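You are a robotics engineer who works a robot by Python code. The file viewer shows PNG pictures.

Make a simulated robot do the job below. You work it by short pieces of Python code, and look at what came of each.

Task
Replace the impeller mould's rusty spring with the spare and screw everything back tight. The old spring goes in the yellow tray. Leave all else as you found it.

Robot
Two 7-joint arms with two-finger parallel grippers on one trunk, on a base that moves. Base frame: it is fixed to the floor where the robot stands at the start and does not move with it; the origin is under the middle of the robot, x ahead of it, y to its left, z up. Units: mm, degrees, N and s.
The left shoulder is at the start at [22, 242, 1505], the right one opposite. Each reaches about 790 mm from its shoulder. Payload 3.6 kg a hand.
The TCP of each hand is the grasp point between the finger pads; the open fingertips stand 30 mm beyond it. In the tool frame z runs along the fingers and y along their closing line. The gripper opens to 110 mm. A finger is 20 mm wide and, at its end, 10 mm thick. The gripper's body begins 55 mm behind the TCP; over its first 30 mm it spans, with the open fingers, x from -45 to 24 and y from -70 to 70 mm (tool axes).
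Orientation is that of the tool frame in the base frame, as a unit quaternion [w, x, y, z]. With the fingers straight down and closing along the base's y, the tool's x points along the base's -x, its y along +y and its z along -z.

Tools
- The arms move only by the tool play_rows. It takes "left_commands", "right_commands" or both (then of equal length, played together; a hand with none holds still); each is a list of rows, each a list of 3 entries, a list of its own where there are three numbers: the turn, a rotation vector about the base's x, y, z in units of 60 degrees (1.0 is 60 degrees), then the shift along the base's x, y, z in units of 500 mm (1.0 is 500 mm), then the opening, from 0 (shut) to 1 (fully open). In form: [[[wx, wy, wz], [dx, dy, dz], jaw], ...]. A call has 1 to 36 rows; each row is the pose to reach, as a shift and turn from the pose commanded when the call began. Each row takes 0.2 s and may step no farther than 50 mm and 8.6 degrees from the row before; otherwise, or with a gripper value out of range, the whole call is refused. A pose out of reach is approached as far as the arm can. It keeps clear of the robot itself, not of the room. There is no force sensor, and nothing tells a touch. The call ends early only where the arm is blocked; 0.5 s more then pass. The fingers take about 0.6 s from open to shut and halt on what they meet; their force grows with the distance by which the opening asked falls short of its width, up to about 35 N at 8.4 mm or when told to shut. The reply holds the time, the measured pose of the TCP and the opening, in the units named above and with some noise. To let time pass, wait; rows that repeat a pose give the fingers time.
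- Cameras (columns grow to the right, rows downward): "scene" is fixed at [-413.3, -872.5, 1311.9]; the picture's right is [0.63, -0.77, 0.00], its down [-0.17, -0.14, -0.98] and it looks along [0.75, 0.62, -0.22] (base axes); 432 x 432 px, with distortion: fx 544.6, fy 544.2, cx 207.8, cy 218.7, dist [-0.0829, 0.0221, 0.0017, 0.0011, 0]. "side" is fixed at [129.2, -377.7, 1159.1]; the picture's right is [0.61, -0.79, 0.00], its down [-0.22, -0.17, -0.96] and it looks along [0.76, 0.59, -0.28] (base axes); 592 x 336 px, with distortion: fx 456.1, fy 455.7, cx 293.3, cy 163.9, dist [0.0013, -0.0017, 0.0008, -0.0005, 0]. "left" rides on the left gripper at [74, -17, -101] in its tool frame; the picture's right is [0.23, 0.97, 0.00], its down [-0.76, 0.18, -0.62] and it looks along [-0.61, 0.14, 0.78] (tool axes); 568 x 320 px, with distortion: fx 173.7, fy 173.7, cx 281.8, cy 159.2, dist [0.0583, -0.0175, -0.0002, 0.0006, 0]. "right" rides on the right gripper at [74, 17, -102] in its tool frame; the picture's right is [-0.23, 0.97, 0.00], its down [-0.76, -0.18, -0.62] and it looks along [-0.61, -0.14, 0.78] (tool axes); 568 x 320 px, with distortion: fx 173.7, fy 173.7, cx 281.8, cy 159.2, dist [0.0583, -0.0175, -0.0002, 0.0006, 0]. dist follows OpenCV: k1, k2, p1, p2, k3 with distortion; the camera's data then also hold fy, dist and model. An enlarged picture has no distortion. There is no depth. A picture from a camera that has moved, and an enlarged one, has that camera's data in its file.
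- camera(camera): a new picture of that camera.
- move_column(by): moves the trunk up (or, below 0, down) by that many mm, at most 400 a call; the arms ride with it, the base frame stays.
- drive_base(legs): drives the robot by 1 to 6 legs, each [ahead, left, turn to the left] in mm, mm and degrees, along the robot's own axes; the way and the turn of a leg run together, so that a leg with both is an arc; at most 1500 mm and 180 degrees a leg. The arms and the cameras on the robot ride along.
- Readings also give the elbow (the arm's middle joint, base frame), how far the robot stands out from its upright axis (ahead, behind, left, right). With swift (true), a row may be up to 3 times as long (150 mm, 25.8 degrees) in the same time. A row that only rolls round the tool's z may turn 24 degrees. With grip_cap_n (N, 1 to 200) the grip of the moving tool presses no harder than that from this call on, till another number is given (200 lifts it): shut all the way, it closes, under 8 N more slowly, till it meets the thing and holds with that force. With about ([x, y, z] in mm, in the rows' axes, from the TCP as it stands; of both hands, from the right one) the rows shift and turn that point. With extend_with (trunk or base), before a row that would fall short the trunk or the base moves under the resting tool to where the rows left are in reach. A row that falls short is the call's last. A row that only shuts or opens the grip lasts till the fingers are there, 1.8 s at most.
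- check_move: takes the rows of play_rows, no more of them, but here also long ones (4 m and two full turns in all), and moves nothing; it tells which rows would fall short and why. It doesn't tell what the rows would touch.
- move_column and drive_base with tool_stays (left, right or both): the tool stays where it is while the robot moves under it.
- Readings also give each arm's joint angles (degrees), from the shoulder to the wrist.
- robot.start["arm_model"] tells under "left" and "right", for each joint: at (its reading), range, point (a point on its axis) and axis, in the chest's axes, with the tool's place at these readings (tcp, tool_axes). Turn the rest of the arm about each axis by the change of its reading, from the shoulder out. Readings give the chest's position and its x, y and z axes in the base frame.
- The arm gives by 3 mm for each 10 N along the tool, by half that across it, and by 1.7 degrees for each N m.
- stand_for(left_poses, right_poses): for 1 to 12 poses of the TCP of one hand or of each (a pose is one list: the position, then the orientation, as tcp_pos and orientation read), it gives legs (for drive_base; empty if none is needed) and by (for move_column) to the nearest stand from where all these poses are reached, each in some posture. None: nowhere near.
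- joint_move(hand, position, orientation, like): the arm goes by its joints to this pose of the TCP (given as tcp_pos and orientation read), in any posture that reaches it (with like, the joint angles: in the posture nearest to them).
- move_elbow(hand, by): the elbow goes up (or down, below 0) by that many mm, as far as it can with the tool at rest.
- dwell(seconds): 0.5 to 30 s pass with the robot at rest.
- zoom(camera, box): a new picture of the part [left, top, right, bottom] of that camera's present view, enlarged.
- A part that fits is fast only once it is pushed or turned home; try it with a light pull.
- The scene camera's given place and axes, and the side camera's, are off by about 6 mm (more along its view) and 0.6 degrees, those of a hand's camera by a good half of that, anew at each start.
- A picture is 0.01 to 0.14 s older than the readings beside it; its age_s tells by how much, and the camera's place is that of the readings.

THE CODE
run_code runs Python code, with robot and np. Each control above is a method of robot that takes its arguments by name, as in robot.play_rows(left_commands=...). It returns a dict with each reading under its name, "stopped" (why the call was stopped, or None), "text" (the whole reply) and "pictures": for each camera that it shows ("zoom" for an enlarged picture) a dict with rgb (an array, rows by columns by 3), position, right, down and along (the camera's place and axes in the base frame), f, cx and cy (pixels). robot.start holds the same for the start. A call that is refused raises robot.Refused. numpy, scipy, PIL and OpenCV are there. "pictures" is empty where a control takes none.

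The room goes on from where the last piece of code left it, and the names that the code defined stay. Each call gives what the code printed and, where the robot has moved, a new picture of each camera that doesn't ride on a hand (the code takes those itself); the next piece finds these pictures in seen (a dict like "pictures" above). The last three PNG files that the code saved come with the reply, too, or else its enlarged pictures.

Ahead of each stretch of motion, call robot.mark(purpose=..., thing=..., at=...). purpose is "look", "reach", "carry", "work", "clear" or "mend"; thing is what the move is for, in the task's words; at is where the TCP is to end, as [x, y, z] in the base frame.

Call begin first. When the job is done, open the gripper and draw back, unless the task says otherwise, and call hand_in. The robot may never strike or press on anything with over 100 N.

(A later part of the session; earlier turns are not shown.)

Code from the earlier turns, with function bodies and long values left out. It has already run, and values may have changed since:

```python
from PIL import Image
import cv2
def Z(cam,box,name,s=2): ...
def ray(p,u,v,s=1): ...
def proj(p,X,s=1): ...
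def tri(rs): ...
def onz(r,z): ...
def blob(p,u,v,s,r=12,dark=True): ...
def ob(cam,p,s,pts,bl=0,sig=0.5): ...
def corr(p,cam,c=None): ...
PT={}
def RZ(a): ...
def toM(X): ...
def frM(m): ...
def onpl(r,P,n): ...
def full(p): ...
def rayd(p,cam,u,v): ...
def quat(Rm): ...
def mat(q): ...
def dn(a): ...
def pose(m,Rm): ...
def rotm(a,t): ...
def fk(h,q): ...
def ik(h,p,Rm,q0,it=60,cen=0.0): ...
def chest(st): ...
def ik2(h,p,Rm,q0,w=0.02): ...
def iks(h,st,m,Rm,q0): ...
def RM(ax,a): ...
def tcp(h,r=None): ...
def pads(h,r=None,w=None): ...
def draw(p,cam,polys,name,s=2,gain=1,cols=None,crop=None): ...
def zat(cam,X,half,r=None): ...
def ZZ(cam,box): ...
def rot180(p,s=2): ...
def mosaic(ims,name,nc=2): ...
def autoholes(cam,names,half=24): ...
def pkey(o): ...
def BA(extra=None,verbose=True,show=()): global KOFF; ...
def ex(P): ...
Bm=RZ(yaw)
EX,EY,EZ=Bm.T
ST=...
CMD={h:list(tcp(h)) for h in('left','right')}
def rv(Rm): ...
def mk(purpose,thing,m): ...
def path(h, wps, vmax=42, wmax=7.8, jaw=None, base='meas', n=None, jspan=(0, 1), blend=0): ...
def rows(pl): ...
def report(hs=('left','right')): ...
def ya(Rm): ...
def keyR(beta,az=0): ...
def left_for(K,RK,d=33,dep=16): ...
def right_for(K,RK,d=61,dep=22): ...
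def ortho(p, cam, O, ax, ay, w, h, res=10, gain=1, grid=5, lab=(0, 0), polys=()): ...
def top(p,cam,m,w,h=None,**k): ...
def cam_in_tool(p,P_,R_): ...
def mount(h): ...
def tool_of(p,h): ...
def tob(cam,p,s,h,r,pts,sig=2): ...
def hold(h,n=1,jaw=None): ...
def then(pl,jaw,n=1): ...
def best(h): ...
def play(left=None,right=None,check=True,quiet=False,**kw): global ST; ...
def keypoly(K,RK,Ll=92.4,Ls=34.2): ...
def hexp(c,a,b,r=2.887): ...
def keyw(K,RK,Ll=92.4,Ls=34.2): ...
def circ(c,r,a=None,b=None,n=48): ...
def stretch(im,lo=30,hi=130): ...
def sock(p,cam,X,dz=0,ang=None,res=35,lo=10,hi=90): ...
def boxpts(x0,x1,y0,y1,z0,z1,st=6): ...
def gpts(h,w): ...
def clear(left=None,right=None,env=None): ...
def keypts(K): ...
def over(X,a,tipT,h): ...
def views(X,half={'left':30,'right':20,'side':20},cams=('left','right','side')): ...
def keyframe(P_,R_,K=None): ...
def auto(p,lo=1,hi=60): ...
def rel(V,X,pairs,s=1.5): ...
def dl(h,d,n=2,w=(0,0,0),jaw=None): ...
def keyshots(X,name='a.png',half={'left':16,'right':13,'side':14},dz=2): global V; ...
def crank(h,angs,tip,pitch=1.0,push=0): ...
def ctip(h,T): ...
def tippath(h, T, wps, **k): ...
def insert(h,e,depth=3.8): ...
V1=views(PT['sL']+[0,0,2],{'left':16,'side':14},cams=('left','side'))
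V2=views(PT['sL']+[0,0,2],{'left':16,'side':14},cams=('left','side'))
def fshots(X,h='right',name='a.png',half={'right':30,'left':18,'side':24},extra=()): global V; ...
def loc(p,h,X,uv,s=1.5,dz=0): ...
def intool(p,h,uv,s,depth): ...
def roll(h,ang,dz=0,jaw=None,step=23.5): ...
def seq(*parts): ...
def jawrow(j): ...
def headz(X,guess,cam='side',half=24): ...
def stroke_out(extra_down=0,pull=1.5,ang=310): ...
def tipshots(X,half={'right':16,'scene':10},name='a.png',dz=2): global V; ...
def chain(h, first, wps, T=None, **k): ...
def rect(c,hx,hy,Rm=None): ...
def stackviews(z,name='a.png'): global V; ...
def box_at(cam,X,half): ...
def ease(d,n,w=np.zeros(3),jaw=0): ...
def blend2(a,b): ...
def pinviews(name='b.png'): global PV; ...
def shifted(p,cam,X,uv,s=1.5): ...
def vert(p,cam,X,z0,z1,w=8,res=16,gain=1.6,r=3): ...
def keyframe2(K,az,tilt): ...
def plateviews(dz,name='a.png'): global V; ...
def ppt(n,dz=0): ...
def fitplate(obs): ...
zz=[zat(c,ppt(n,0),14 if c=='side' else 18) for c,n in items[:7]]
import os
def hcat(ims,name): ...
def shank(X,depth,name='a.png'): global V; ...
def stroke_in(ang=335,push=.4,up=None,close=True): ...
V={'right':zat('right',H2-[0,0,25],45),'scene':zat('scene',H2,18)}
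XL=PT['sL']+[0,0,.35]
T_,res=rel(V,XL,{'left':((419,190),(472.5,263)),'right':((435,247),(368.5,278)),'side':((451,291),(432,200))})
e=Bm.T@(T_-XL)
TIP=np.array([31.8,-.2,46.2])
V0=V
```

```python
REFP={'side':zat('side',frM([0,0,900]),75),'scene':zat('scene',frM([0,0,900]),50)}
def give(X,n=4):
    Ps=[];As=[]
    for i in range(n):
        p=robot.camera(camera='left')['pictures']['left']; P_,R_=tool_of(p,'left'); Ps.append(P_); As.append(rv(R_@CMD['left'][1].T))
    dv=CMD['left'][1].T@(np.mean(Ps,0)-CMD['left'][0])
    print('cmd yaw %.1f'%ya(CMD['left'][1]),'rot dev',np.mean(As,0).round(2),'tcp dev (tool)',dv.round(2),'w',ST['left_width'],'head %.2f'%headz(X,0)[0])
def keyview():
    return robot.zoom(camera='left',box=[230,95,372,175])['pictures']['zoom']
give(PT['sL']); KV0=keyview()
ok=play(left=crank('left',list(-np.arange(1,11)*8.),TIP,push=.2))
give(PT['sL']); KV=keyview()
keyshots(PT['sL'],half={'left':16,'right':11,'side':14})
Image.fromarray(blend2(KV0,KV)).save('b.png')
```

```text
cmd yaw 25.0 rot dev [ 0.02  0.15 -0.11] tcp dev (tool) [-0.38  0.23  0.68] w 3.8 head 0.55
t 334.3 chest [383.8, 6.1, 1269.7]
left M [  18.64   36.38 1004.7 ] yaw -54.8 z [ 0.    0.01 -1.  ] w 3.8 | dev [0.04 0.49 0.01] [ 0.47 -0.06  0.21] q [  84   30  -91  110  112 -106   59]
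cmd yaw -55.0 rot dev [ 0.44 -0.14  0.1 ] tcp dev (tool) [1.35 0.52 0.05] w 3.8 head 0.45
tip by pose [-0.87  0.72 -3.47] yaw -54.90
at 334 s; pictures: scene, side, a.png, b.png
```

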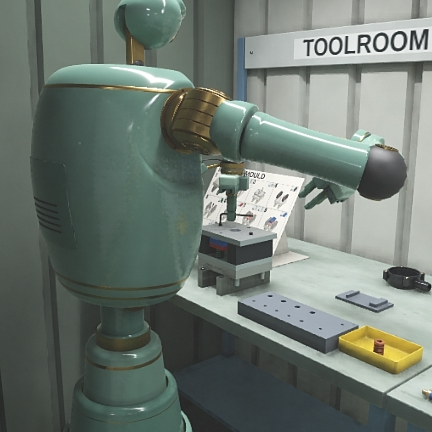

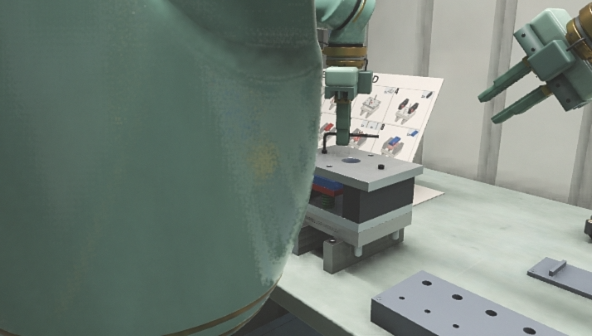

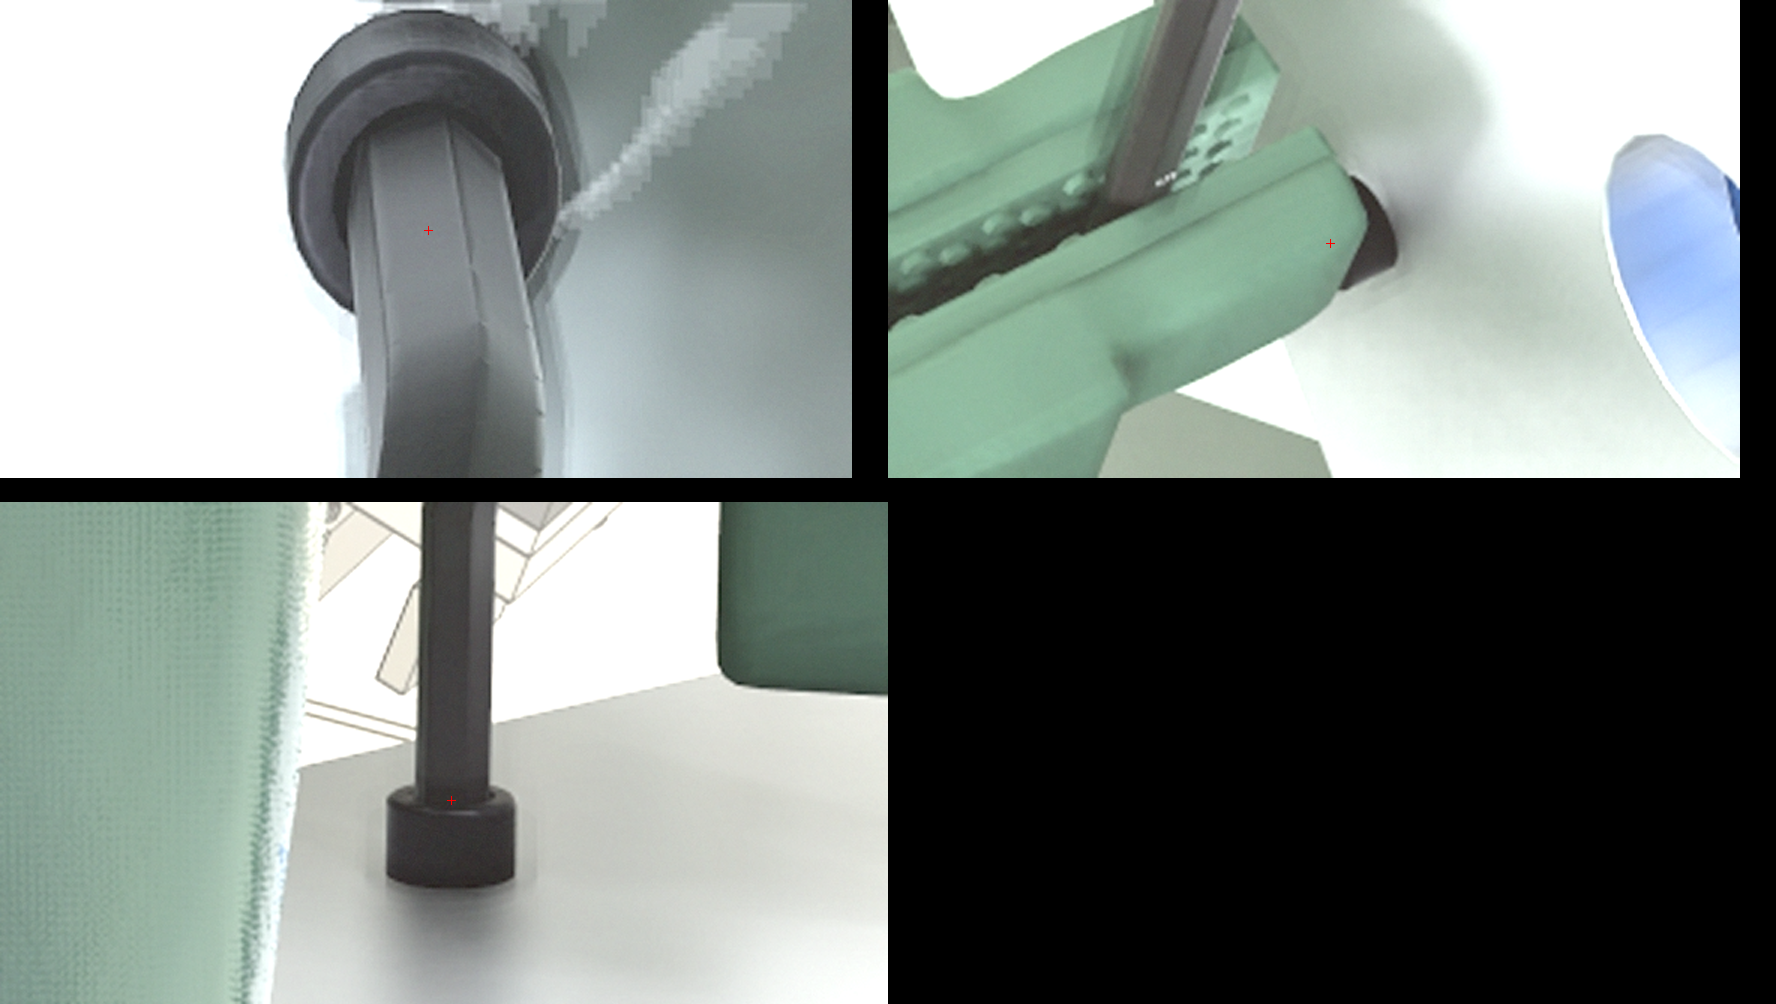

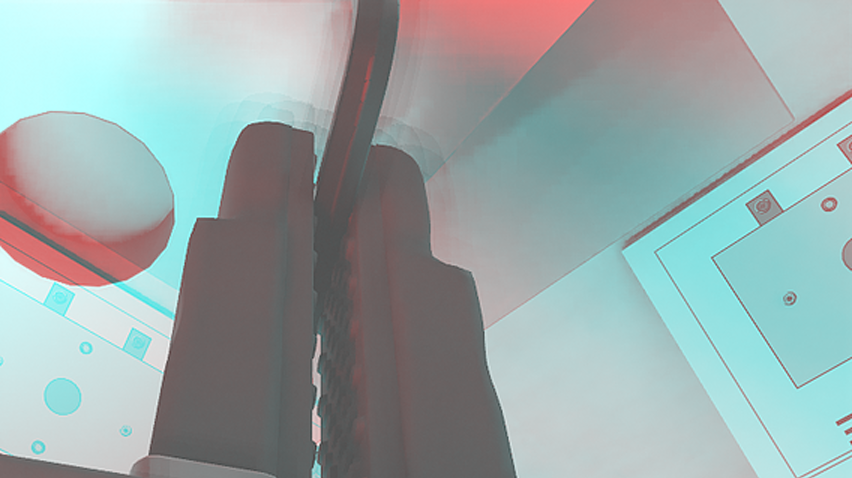

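```python
def give(X,n=4):
    Ps=[];As=[]
    for i in range(n):
        p=robot.camera(camera='left')['pictures']['left']; P_,R_=tool_of(p,'left'); Ps.append(P_); As.append(rv(R_@CMD['left'][1].T))
    dv=CMD['left'][1].T@(np.mean(Ps,0)-CMD['left'][0]); A=np.mean(As,0)
    print('cmd yaw %.1f'%ya(CMD['left'][1]),'rot dev',A.round(2),'tcp dev (tool)',dv.round(2),'w',ST['left_width'],'head %.2f'%headz(X,0)[0])
    return A[2],dv[1],ST['left_width']
def keyview():
    return robot.zoom(camera='left',box=[240,45,346,105])['pictures']['zoom']
KV0=keyview()
for i in range(6):
    ok=play(left=crank('left',[-8,-16],TIP),quiet=True)
    a_,y_,w_=give(PT['sL'])
    if not ok or a_>.55 or abs(y_)>1.6 or w_>4.1: break
KV=keyview()
keyshots(PT['sL'],half={'left':16,'right':11,'side':14})
Image.fromarray(blend2(KV0,KV)).save('b.png')
```

```text
cmd yaw -71.0 rot dev [ 0.22 -0.28 -0.19] tcp dev (tool) [ 0.1  -0.04  0.79] w 3.8 head 0.40
cmd yaw -87.0 rot dev [ 0.12 -0.15 -0.19] tcp dev (tool) [ 0.68 -0.1   2.04] w 3.8 head 1.00
cmd yaw -103.0 rot dev [-0.24 -0.04 -0.25] tcp dev (tool) [ 2.12  0.79 -0.04] w 3.8 head 0.05
cmd yaw -119.0 rot dev [-0.08 -0.11 -0.26] tcp dev (tool) [ 1.12 -0.42  2.  ] w 3.8 head 1.70
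cmd yaw -135.0 rot dev [-0.23 -0.46  0.2 ] tcp dev (tool) [0.54 0.1  0.76] w 3.8 head 0.90
cmd yaw -151.0 rot dev [-0.15 -0.06  0.62] tcp dev (tool) [1.4  0.6  0.69] w 3.8 head 1.30
tip by pose [ 0.9  -0.67 -4.57] yaw -150.38
at 339 s; pictures: scene, side, a.png, b.png
```

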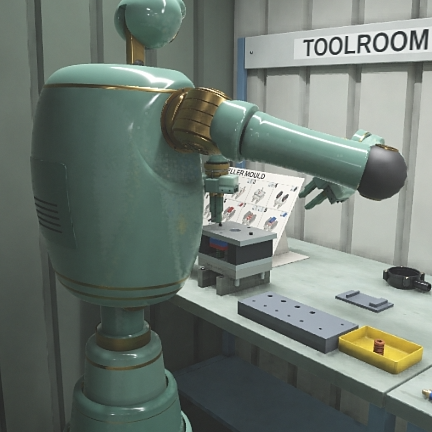

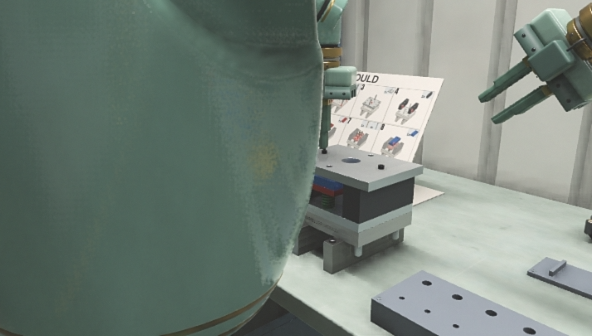

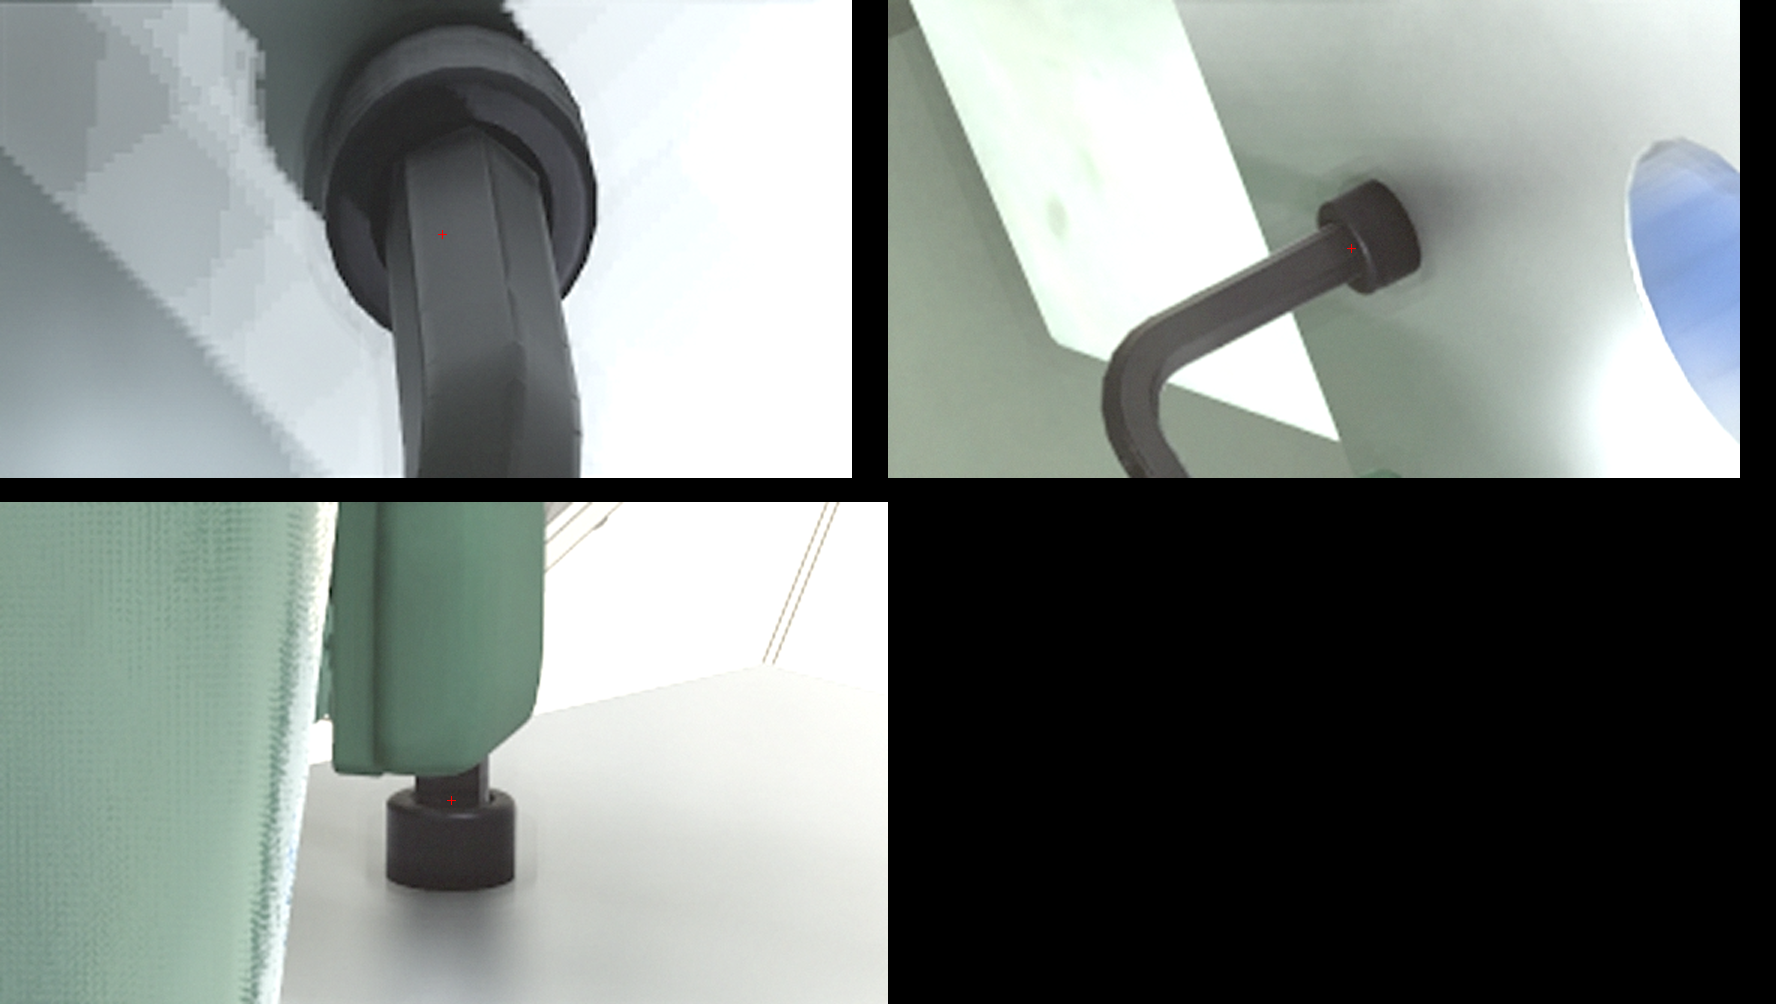

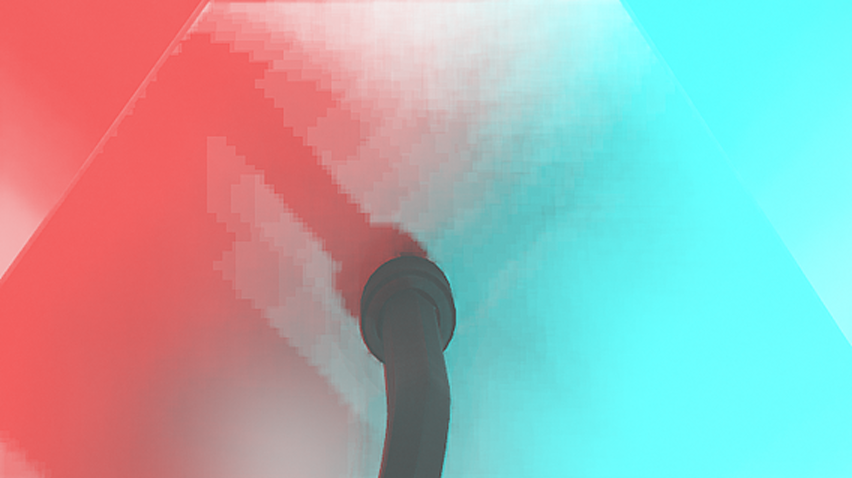

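```python
S0=zat('side',PT['sL']+[0,0,-5],24)
for i in range(3):
    ok=play(left=crank('left',[-8],TIP),quiet=True)
    a_,y_,w_=give(PT['sL'])
    if not ok or a_>1.6 or abs(y_)>2.2 or w_>4.3: break
KV=keyview(); S1=zat('side',PT['sL']+[0,0,-5],24)
hcat([blend2(KV0,KV),blend2(S0,S1)],'b.png')
Image.fromarray(blend2(REFP['side'],zat('side',frM([0,0,900]),75))).save('a.png')
```

```text
cmd yaw -159.0 rot dev [-0.15  0.02  0.72] tcp dev (tool) [2.16 0.81 1.1 ] w 3.8 head 4.00
cmd yaw -167.0 rot dev [-0.34  0.1   0.95] tcp dev (tool) [1.56 0.02 1.63] w 3.9 head -0.25
cmd yaw -175.0 rot dev [-0.02 -0.1   0.8 ] tcp dev (tool) [0.75 0.27 0.49] w 3.9 head 0.55
at 341 s; pictures: scene, side, b.png, a.png
```

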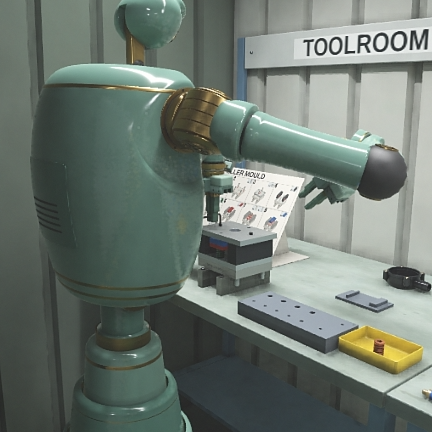

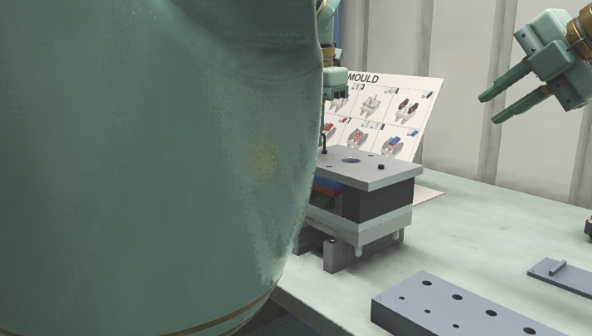

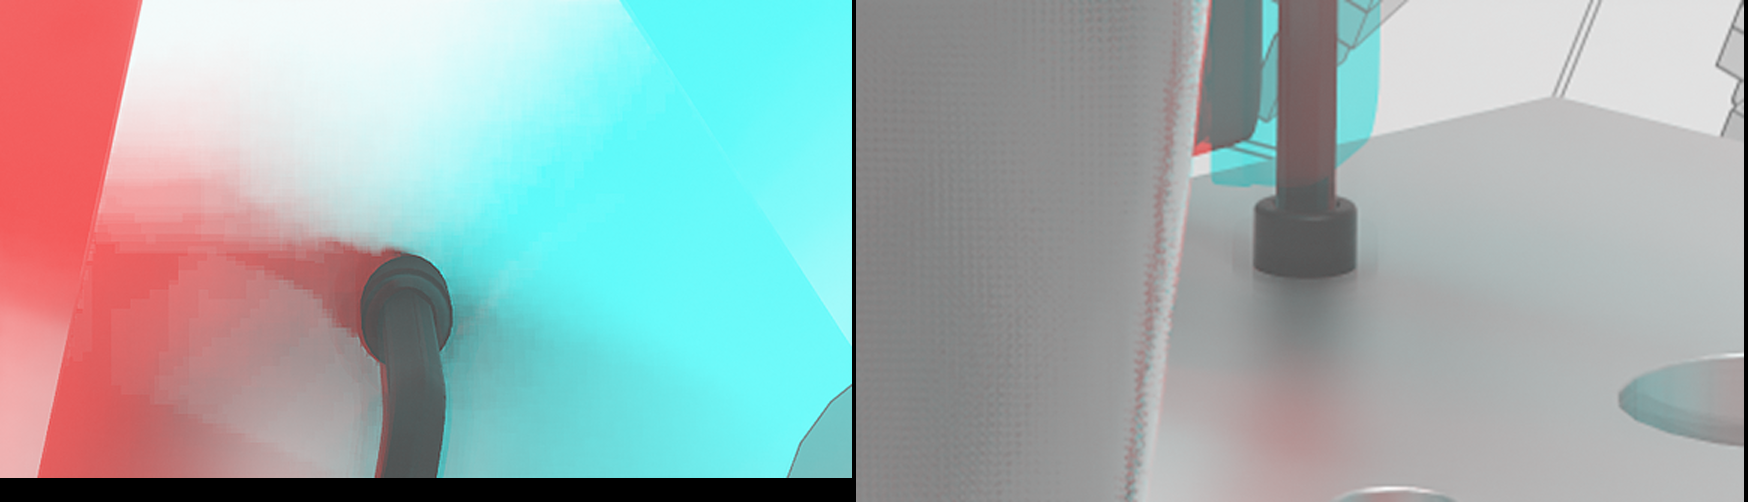

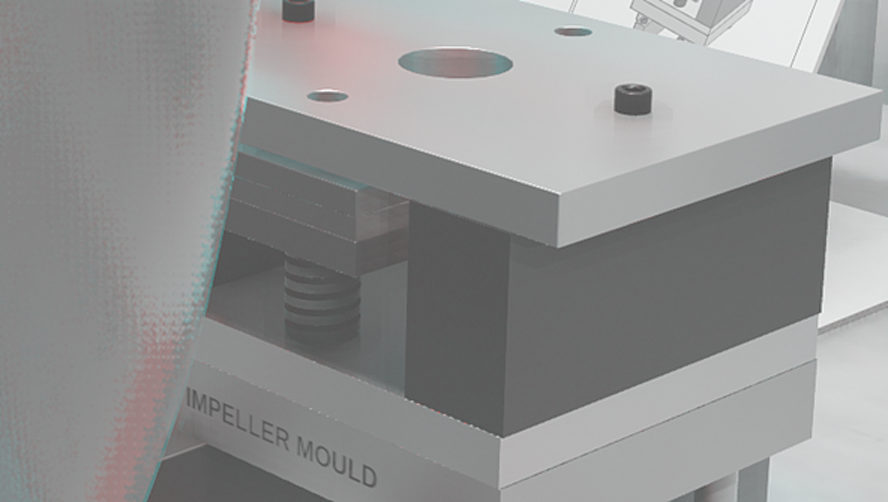

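```python
z1=zat('left',PT['sL'],14); z2=zat('right',PT['sL'],7); z3=zat('side',PT['sL'],9)
def st(p,lo,hi): q=dict(p); q['rgb']=stretch(p['rgb'],lo,hi); return q
mosaic([cv2.resize(st(z,5,90)['rgb'],None,fx=1.5,fy=1.5,interpolation=cv2.INTER_CUBIC) for z in (z1,z2,z3)],'a.png')
give(PT['sL'],10)
print(ST['left_joint angles'])
```

```text
cmd yaw -175.0 rot dev [-0.02 -0.1   0.8 ] tcp dev (tool) [0.75 0.27 0.49] w 3.9 head 0.65
[71.0, 35.7, -78.7, 122.8, 113.4, -120.8, -48.7]
at 341 s; pictures: a.png
```

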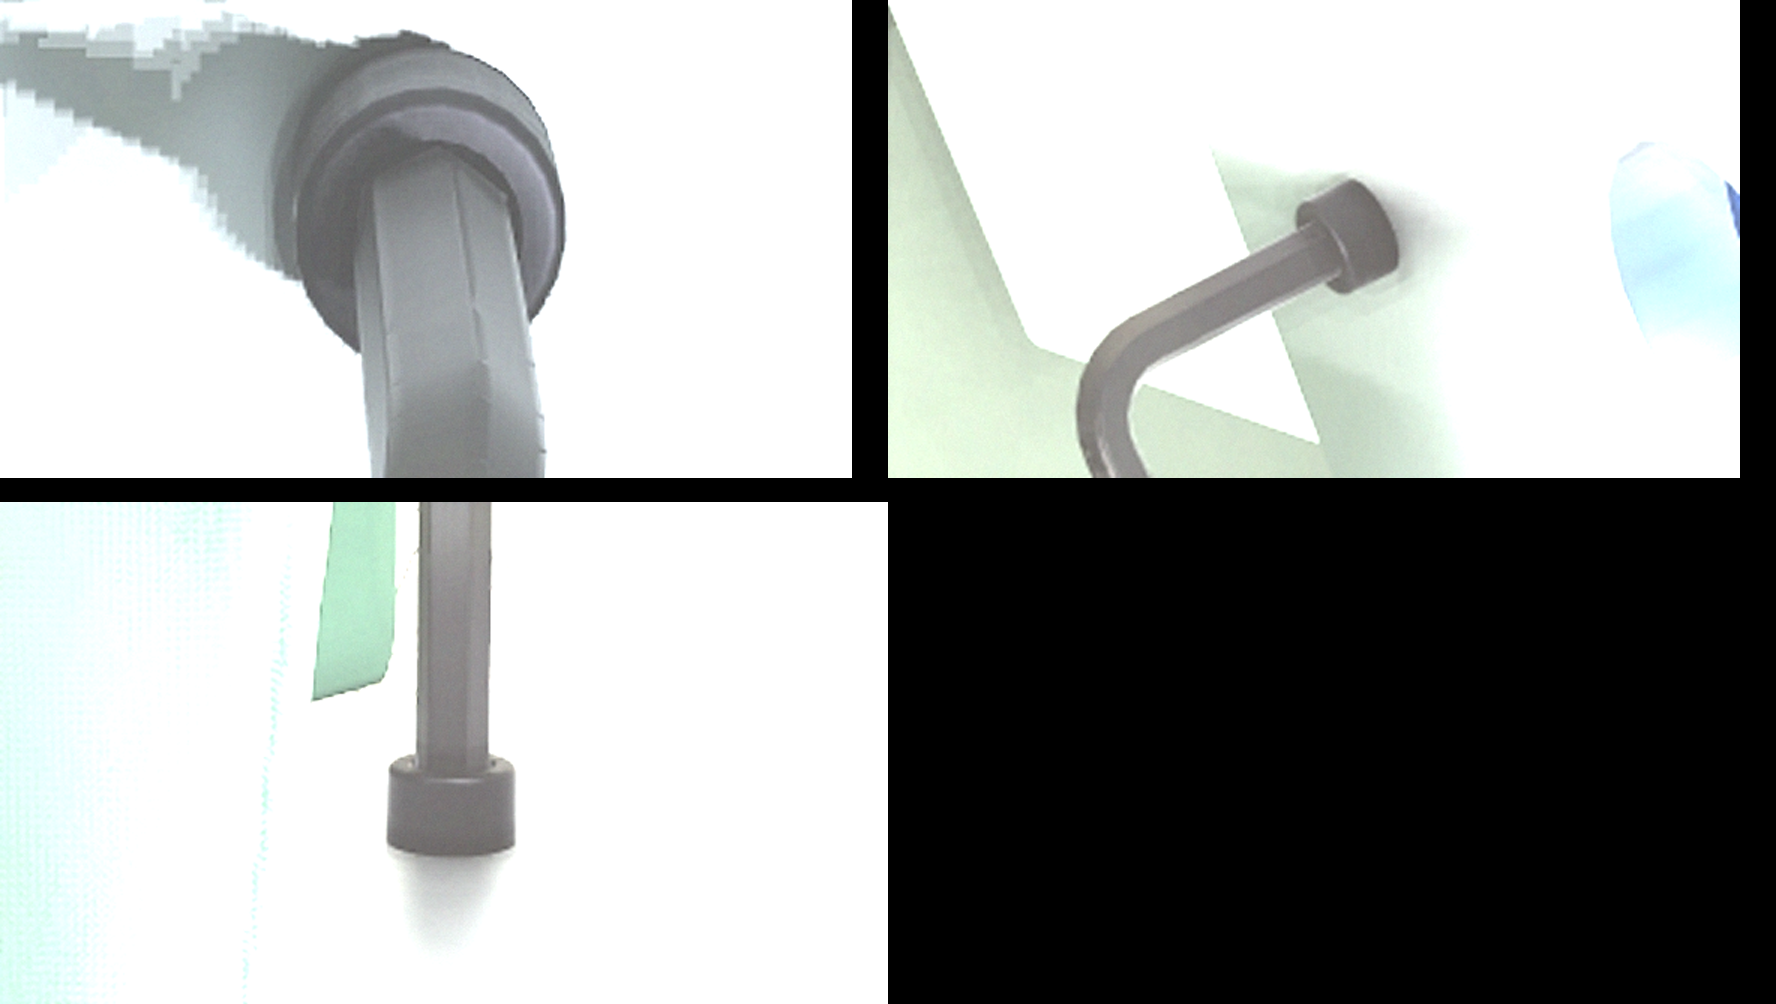

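```python
def give(X=None):
    p=robot.camera(camera='left')['pictures']['left']; P_,R_=tool_of(p,'left'); P2,R2=tcp('left')
    A=(rv(R_@CMD['left'][1].T)+rv(R2@CMD['left'][1].T))/2; dv=CMD['left'][1].T@((P_+P2)/2-CMD['left'][0])
    print('cmd yaw %.1f'%ya(CMD['left'][1]),'rot dev',A.round(2),'tcp dev (tool)',dv.round(2),'w',ST['left_width'],ST['left_joint angles'])
    return A[2],dv[1],ST['left_width']
for i in range(4):
    ok=play(left=crank('left',[-8],TIP),quiet=True)
    a_,y_,w_=give()
    if not ok or a_>1.6 or abs(y_)>2.2 or w_>4.4: break
KV=keyview(); S1=zat('side',PT['sL']+[0,0,-5],24); z1=zat('left',PT['sL'],14)
mosaic([blend2(KV0,KV),blend2(S0,S1),cv2.resize(st(z1,5,90)['rgb'],None,fx=1.5,fy=1.5,interpolation=cv2.INTER_CUBIC),blend2(REFP['side'],zat('side',frM([0,0,900]),75))],'a.png')
```

```text
cmd yaw 177.0 rot dev [-0.2   0.18  1.13] tcp dev (tool) [ 0.48  0.42 -0.1 ] w 3.9 [69.1, 36.4, -76.4, 123.2, 114.1, -122.8, -56.4]
cmd yaw 169.0 rot dev [-0.08  0.25  1.2 ] tcp dev (tool) [1.08 1.06 0.21] w 4.0 [68.2, 37.0, -75.4, 123.4, 114.5, -123.8, -64.5]
cmd yaw 161.0 rot dev [-0.35  0.32  1.16] tcp dev (tool) [0.51 1.22 0.22] w 4.3 [67.0, 37.7, -73.9, 123.5, 114.6, -124.4, -73.3]
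cmd yaw 153.0 rot dev [-0.28  0.39  1.11] tcp dev (tool) [1.24 1.34 0.76] w 4.8 [66.2, 38.0, -72.8, 123.4, 114.9, -125.4, -81.4]
at 343 s; pictures: scene, side, a.png
```

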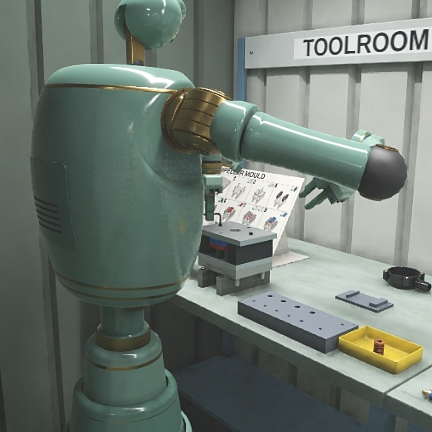

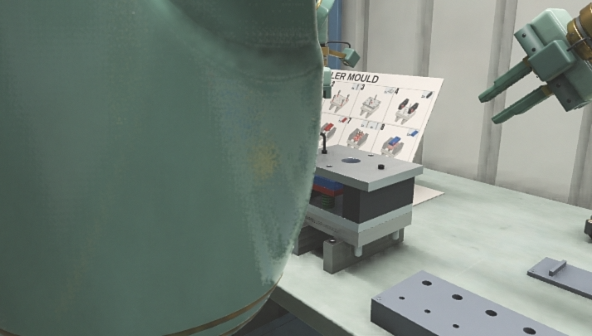

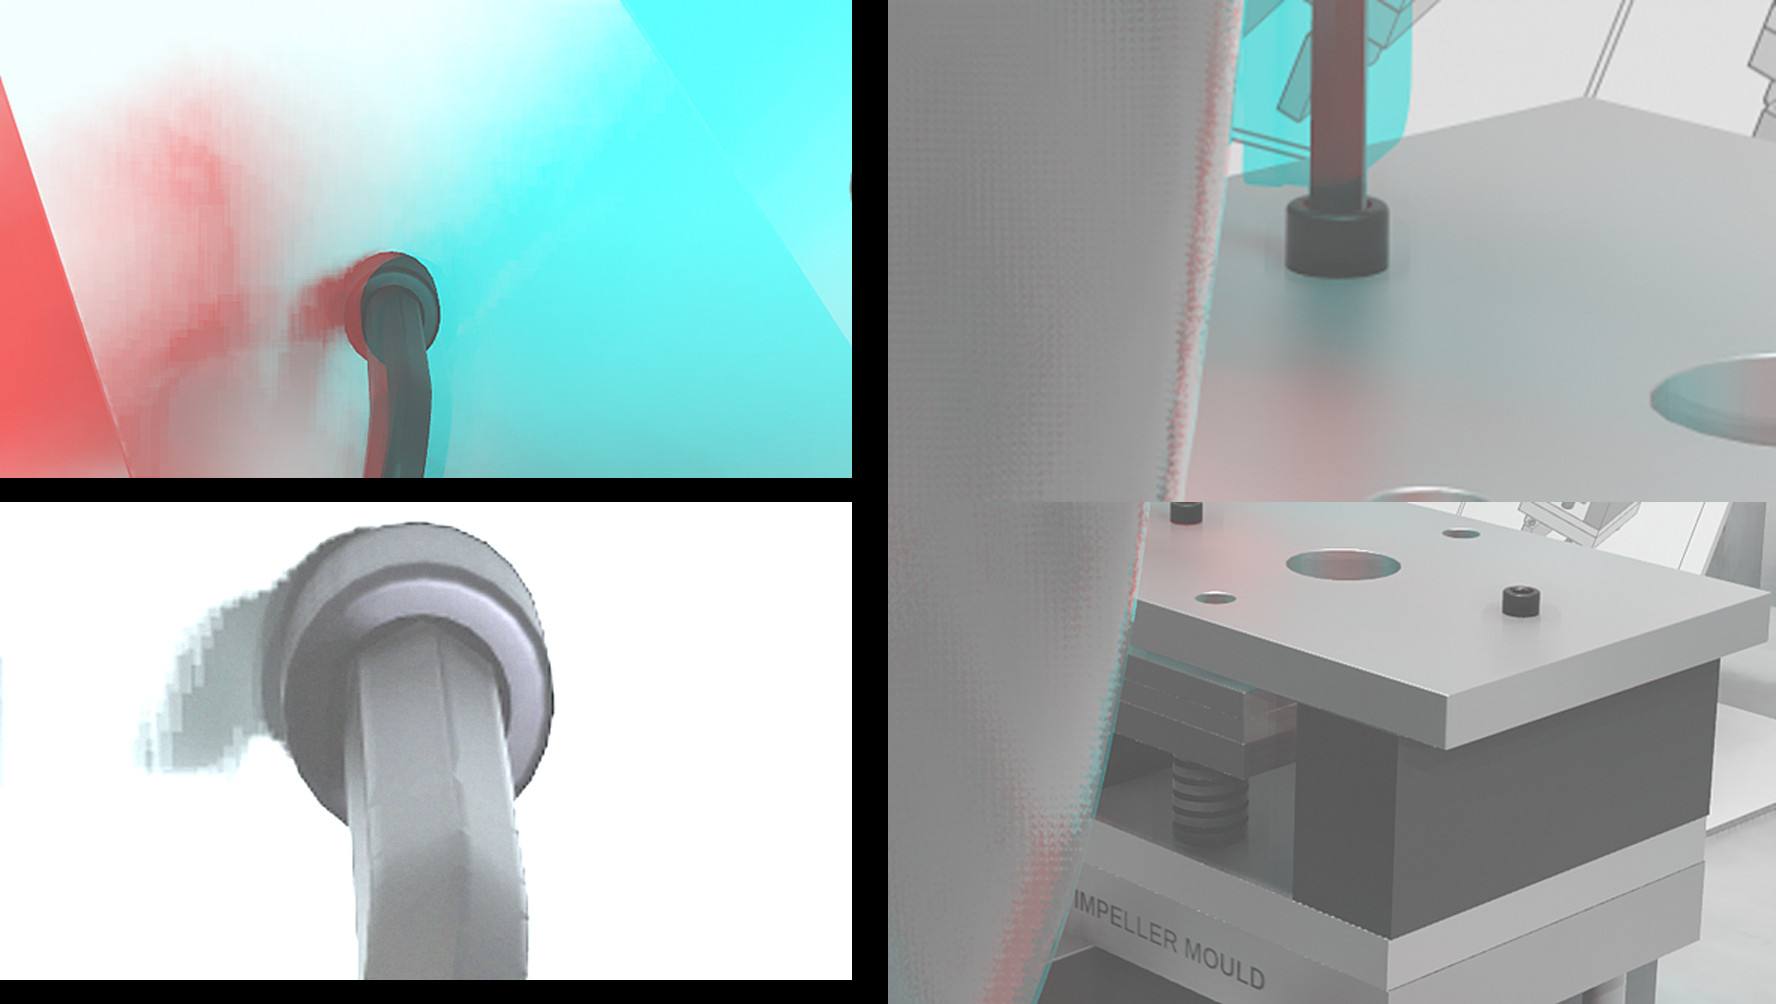

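```python
def ispic(v): return isinstance(v,dict) and 'rgb' in v and 'position' in v
def walk(name,v,d=0):
    if ispic(v):
        if np.linalg.norm(np.array(v['position'])-[129.2,-377.7,1159.1])<1 and v['f']>1000:
            uv=proj(corr(v,'side'),np.array([PT['sL'],PT['sR']])); H,W=v['rgb'].shape[:2]
            ins=[(0<u<W and 0<w<H) for u,w in uv]
            if any(ins): print(name,round(v['f']),ins,uv.round(0).tolist(),{k:v[k] for k in v if k in('time','age_s')})
    elif isinstance(v,dict) and d<3:
        for k,x in v.items(): walk(name+'[%r]'%k,x,d+1)
    elif isinstance(v,(list,tuple)) and d<3 and len(v)<50:
        for k,x in enumerate(v): walk(name+'[%d]'%k,x,d+1)
for n,v in list(globals().items()):
    if not n.startswith('__'): walk(n,v)
import glob,os
print(sorted(glob.glob('*.png'),key=os.path.getmtime))
```

```text
z 5440 [np.False_, np.True_] [[-381.0, 1.0], [297.0, 182.0]] {'age_s': 0.036}
S0 5628 [np.True_, np.False_] [[300.0, 137.0], [1001.0, 324.0]] {'age_s': 0.046}
D0 1089 [np.True_, np.True_] [[223.0, 24.0], [358.0, 60.0]] {'age_s': 0.041}
S1 5628 [np.True_, np.False_] [[300.0, 137.0], [1001.0, 324.0]] {'age_s': 0.036}
Traceback (most recent call last):
  File "code111", line 13, in <module>
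    if not n.startswith('__'): walk(n,v)
                               ~~~~^^^^^
  File "code111", line 9, in walk
    for k,x in v.items(): walk(name+'[%r]'%k,x,d+1)
                                    ~~~~~~^~
TypeError: not all arguments converted during string formatting
at 343 s; pictures: none, as the robot has not moved
```

```python
def walk(name,v,d=0):
    if ispic(v):
        if np.linalg.norm(np.array(v['position'])-[129.2,-377.7,1159.1])<1 and v['f']>1000:
            uv=proj(corr(v,'side'),np.array([PT['sL'],PT['sR']])); H,W=v['rgb'].shape[:2]
            ins=[bool(0<u<W and 0<w<H) for u,w in uv]
            if any(ins): print(name,round(v['f']),ins,uv.round(0).tolist()); FOUND[name]=v
    elif isinstance(v,dict) and d<3:
        for k,x in list(v.items()): walk(name+'['+repr(k)+']',x,d+1)
    elif isinstance(v,(list,tuple)) and d<3 and len(v)<50:
        for k,x in enumerate(v): walk(name+'['+str(k)+']',x,d+1)
FOUND={}
for n,v in list(globals().items()):
    if not n.startswith('__') and n!='FOUND': walk(n,v)
import glob,os
print(sorted(glob.glob('*.png'),key=os.path.getmtime))
```

```text
z 5440 [False, True] [[-381.0, 1.0], [297.0, 182.0]]
S0 5628 [True, False] [[300.0, 137.0], [1001.0, 324.0]]
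D0 1089 [True, True] [[223.0, 24.0], [358.0, 60.0]]
S1 5628 [True, False] [[300.0, 137.0], [1001.0, 324.0]]
z3 7072 [True, False] [[301.0, 175.0], [1182.0, 411.0]]
zz[2] 7072 [True, False] [[99.0, 261.0], [980.0, 497.0]]
zz[4] 7072 [False, True] [[-413.0, 90.0], [468.0, 326.0]]
zz[5] 7072 [True, False] [[300.0, 121.0], [1182.0, 357.0]]
zz[6] 7072 [False, True] [[-568.0, -120.0], [313.0, 116.0]]
V['side'] 7072 [True, False] [[300.0, 198.0], [1182.0, 434.0]]
V1['side'] 7072 [True, False] [[300.0, 198.0], [1182.0, 434.0]]
V2['side'] 7072 [True, False] [[300.0, 198.0], [1182.0, 434.0]]
SV0['side'] 1604 [True, True] [[153.0, 70.0], [352.0, 124.0]]
SV1['side'] 1604 [True, True] [[153.0, 70.0], [352.0, 124.0]]
SV2['side'] 1604 [True, True] [[153.0, 70.0], [352.0, 124.0]]
REF2['s1'] 2769 [True, True] [[152.0, 91.0], [497.0, 184.0]]
REF2['s2'] 2773 [False, True] [[-12.0, 122.0], [333.0, 214.0]]
NOW['s1'] 2769 [True, True] [[152.0, 91.0], [497.0, 184.0]]
NOW['s2'] 2773 [False, True] [[-12.0, 122.0], [333.0, 214.0]]
zs1 3815 [False, True] [[81.0, -84.0], [556.0, 44.0]]
SV3['side'] 1604 [True, True] [[153.0, 70.0], [352.0, 124.0]]
SV4['side'] 1604 [True, True] [[153.0, 70.0], [352.0, 124.0]]
z_ 5628 [False, True] [[-404.0, -11.0], [297.0, 176.0]]
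V0['side'] 7072 [True, False] [[300.0, 198.0], [1182.0, 434.0]]
REFP['side'] 1794 [True, True] [[199.0, 0.0], [422.0, 60.0]]
['z.png', 'l.png', 'r.png', 'c.png', 'b.png', 'a.png']
at 343 s; pictures: none, as the robot has not moved
```

```python
now=zat('side',PT['sL']+[0,0,2],14)
def prof(z,X,off):
    q=corr(z,'side'); away=(X-q['position'])*[1,1,0]; away/=np.linalg.norm(away); sd=np.cross(away,EZ)
    hs=np.arange(4,-10,-.02); out=[]
    for o in off:
        uv=proj(q,X+sd*o+hs[:,None]*[0,0,1.]).astype(np.float32)
        g=cv2.remap(z['rgb'].astype(np.float32).mean(2),uv[None,:,0],uv[None,:,1],cv2.INTER_LINEAR)[0]
        lo=np.percentile(g[(hs<-2)&(hs>-5)],50); top=np.median(g[(hs>2.2)&(hs<3)]); bot=np.median(g[(hs<-8.2)&(hs>-8.8)])
        i=np.argmax(g<(lo+top)/2); j=len(g)-1-np.argmax(g[::-1]<(lo+bot)/2); out.append((hs[i],hs[j]))
    return np.mean(out,0).round(2)
L_=[('zz2',zz[2]),('zz5',zz[5]),('V1',V1['side']),('V2',V2['side']),('V0 (25deg)',V0['side']),('S0 (-151)',S0),('z3 (-175)',z3),('now (-207)',now)]
for n,z__ in L_: print(n,prof(z__,PT['sL'],[3.6,3.8,4.0,4.2]),prof(z__,PT['sL'],[-3.6,-3.8,-4.0,-4.2]))
hcat([vert(z__,'side',PT['sL'],952,968,w=7,res=16,gain=1.4,r=5)[0] for n,z__ in L_],'a.png')
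```

```text
zz2 [ 1.39 -9.98] [ 3.42 -9.98]
zz5 [ 0.41 -9.98] [ 2.46 -9.98]
V1 [ 0.58 -6.72] [ 0.61 -6.72]
V2 [ 0.84 -6.56] [ 0.89 -6.47]
V0 (25deg) [ 0.88 -6.66] [ 0.97 -6.49]
S0 (-151) [ 0.58 -6.64] [ 0.92 -6.67]
z3 (-175) [ 0.59 -6.7 ] [ 0.61 -6.7 ]
now (-207) [ 0.57 -6.68] [ 0.59 -6.66]
at 343 s; pictures: a.png
```

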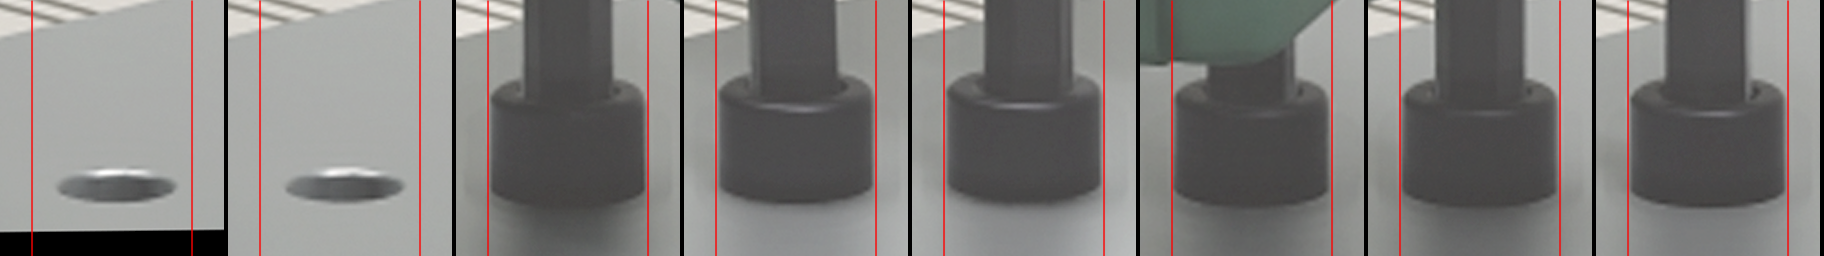

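```python
for n in ('V1','V2','V0'):
    v=globals()[n]; print(n,list(v.keys()), 'yaw %.1f'%ya(tool_of(v['left'],'left')[1]) if 'left' in v else None)
def shift(a,b,X,z0,z1):
    # vertical shift of the head's outline between two side pictures
    A=[vert(p,'side',X,z0,z1,w=7,res=40,gain=1,r=50)[0].astype(np.float32).mean(2) for p in (a,b)]
    cols=np.r_[np.arange(int((7-4.6)*40),int((7-3.4)*40)),np.arange(int((7+3.4)*40),int((7+4.6)*40))]
    E=[]
    for g in A:
        g=g[:,cols]; top=np.median(g[:20],0); lo=np.median(g[-40:],0); f=np.clip((g-lo)/(top-lo),0,1); E.append(f.sum(0)/40)
    return np.median(E[0]-E[1])
for n,z__ in L_[2:]: print(n,'%.3f'%shift(V1['side'],z__,PT['sL'],959.5,964.5))
mosaic([auto(V1['left'])['rgb'],auto(V2['left'])['rgb'],V1['side']['rgb'],V2['side']['rgb']],'a.png')
```

```text
V1 ['left', 'side'] yaw -108.0
V2 ['left', 'side'] yaw 0.1
V0 ['left', 'right', 'side'] yaw 24.9
V1 0.000
V2 0.258
V0 (25deg) 0.269
code114:9: RuntimeWarning: divide by zero encountered in divide
  g=g[:,cols]; top=np.median(g[:20],0); lo=np.median(g[-40:],0); f=np.clip((g-lo)/(top-lo),0,1); E.append(f.sum(0)/40)
code114:9: RuntimeWarning: invalid value encountered in divide
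  g=g[:,cols]; top=np.median(g[:20],0); lo=np.median(g[-40:],0); f=np.clip((g-lo)/(top-lo),0,1); E.append(f.sum(0)/40)
S0 (-151) nan
z3 (-175) 0.084
now (-207) 0.044
at 343 s; pictures: a.png
```

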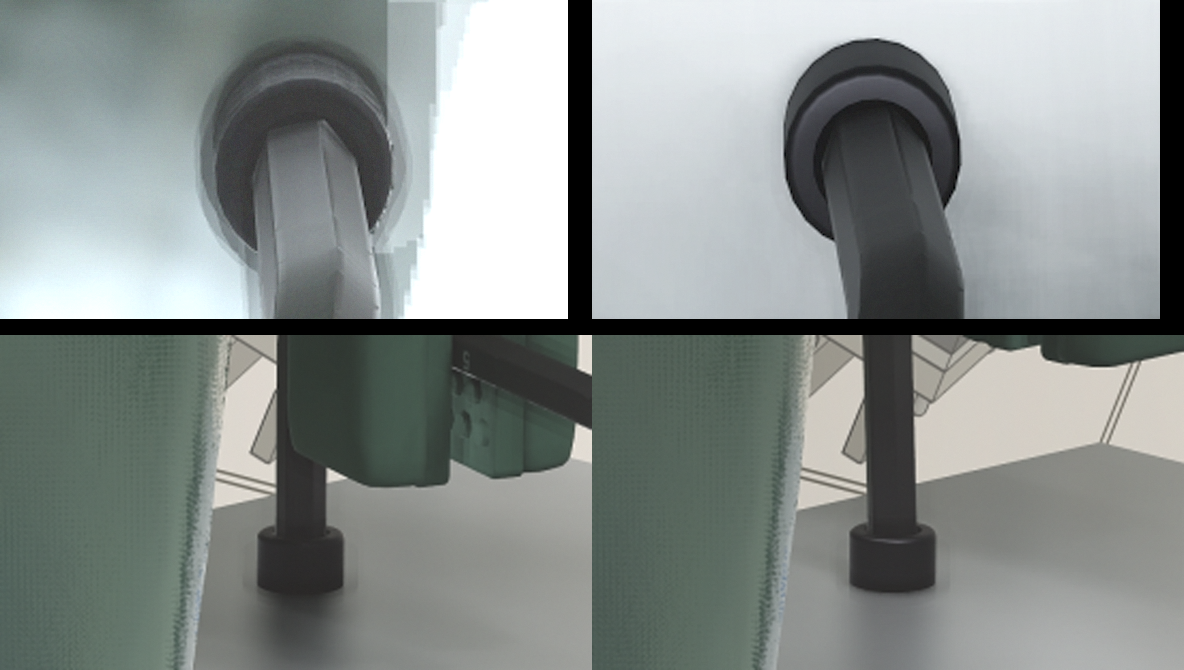

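```python
ok=play(left=crank('left',[3.5,7],TIP,pitch=0),quiet=True); give()
KV=keyview(); z1b=zat('left',PT['sL'],14)
mosaic([blend2(KV0,KV)]+[cv2.resize(st(z,5,90)['rgb'],None,fx=1.5,fy=1.5,interpolation=cv2.INTER_CUBIC) for z in (z1,z1b)],'a.png')
```

```text
cmd yaw 160.0 rot dev [-0.11 -0.02  0.14] tcp dev (tool) [0.7  0.83 0.79] w 3.9 [67.3, 37.7, -74.2, 123.6, 114.4, -124.5, -75.0]
at 344 s; pictures: scene, side, a.png
```

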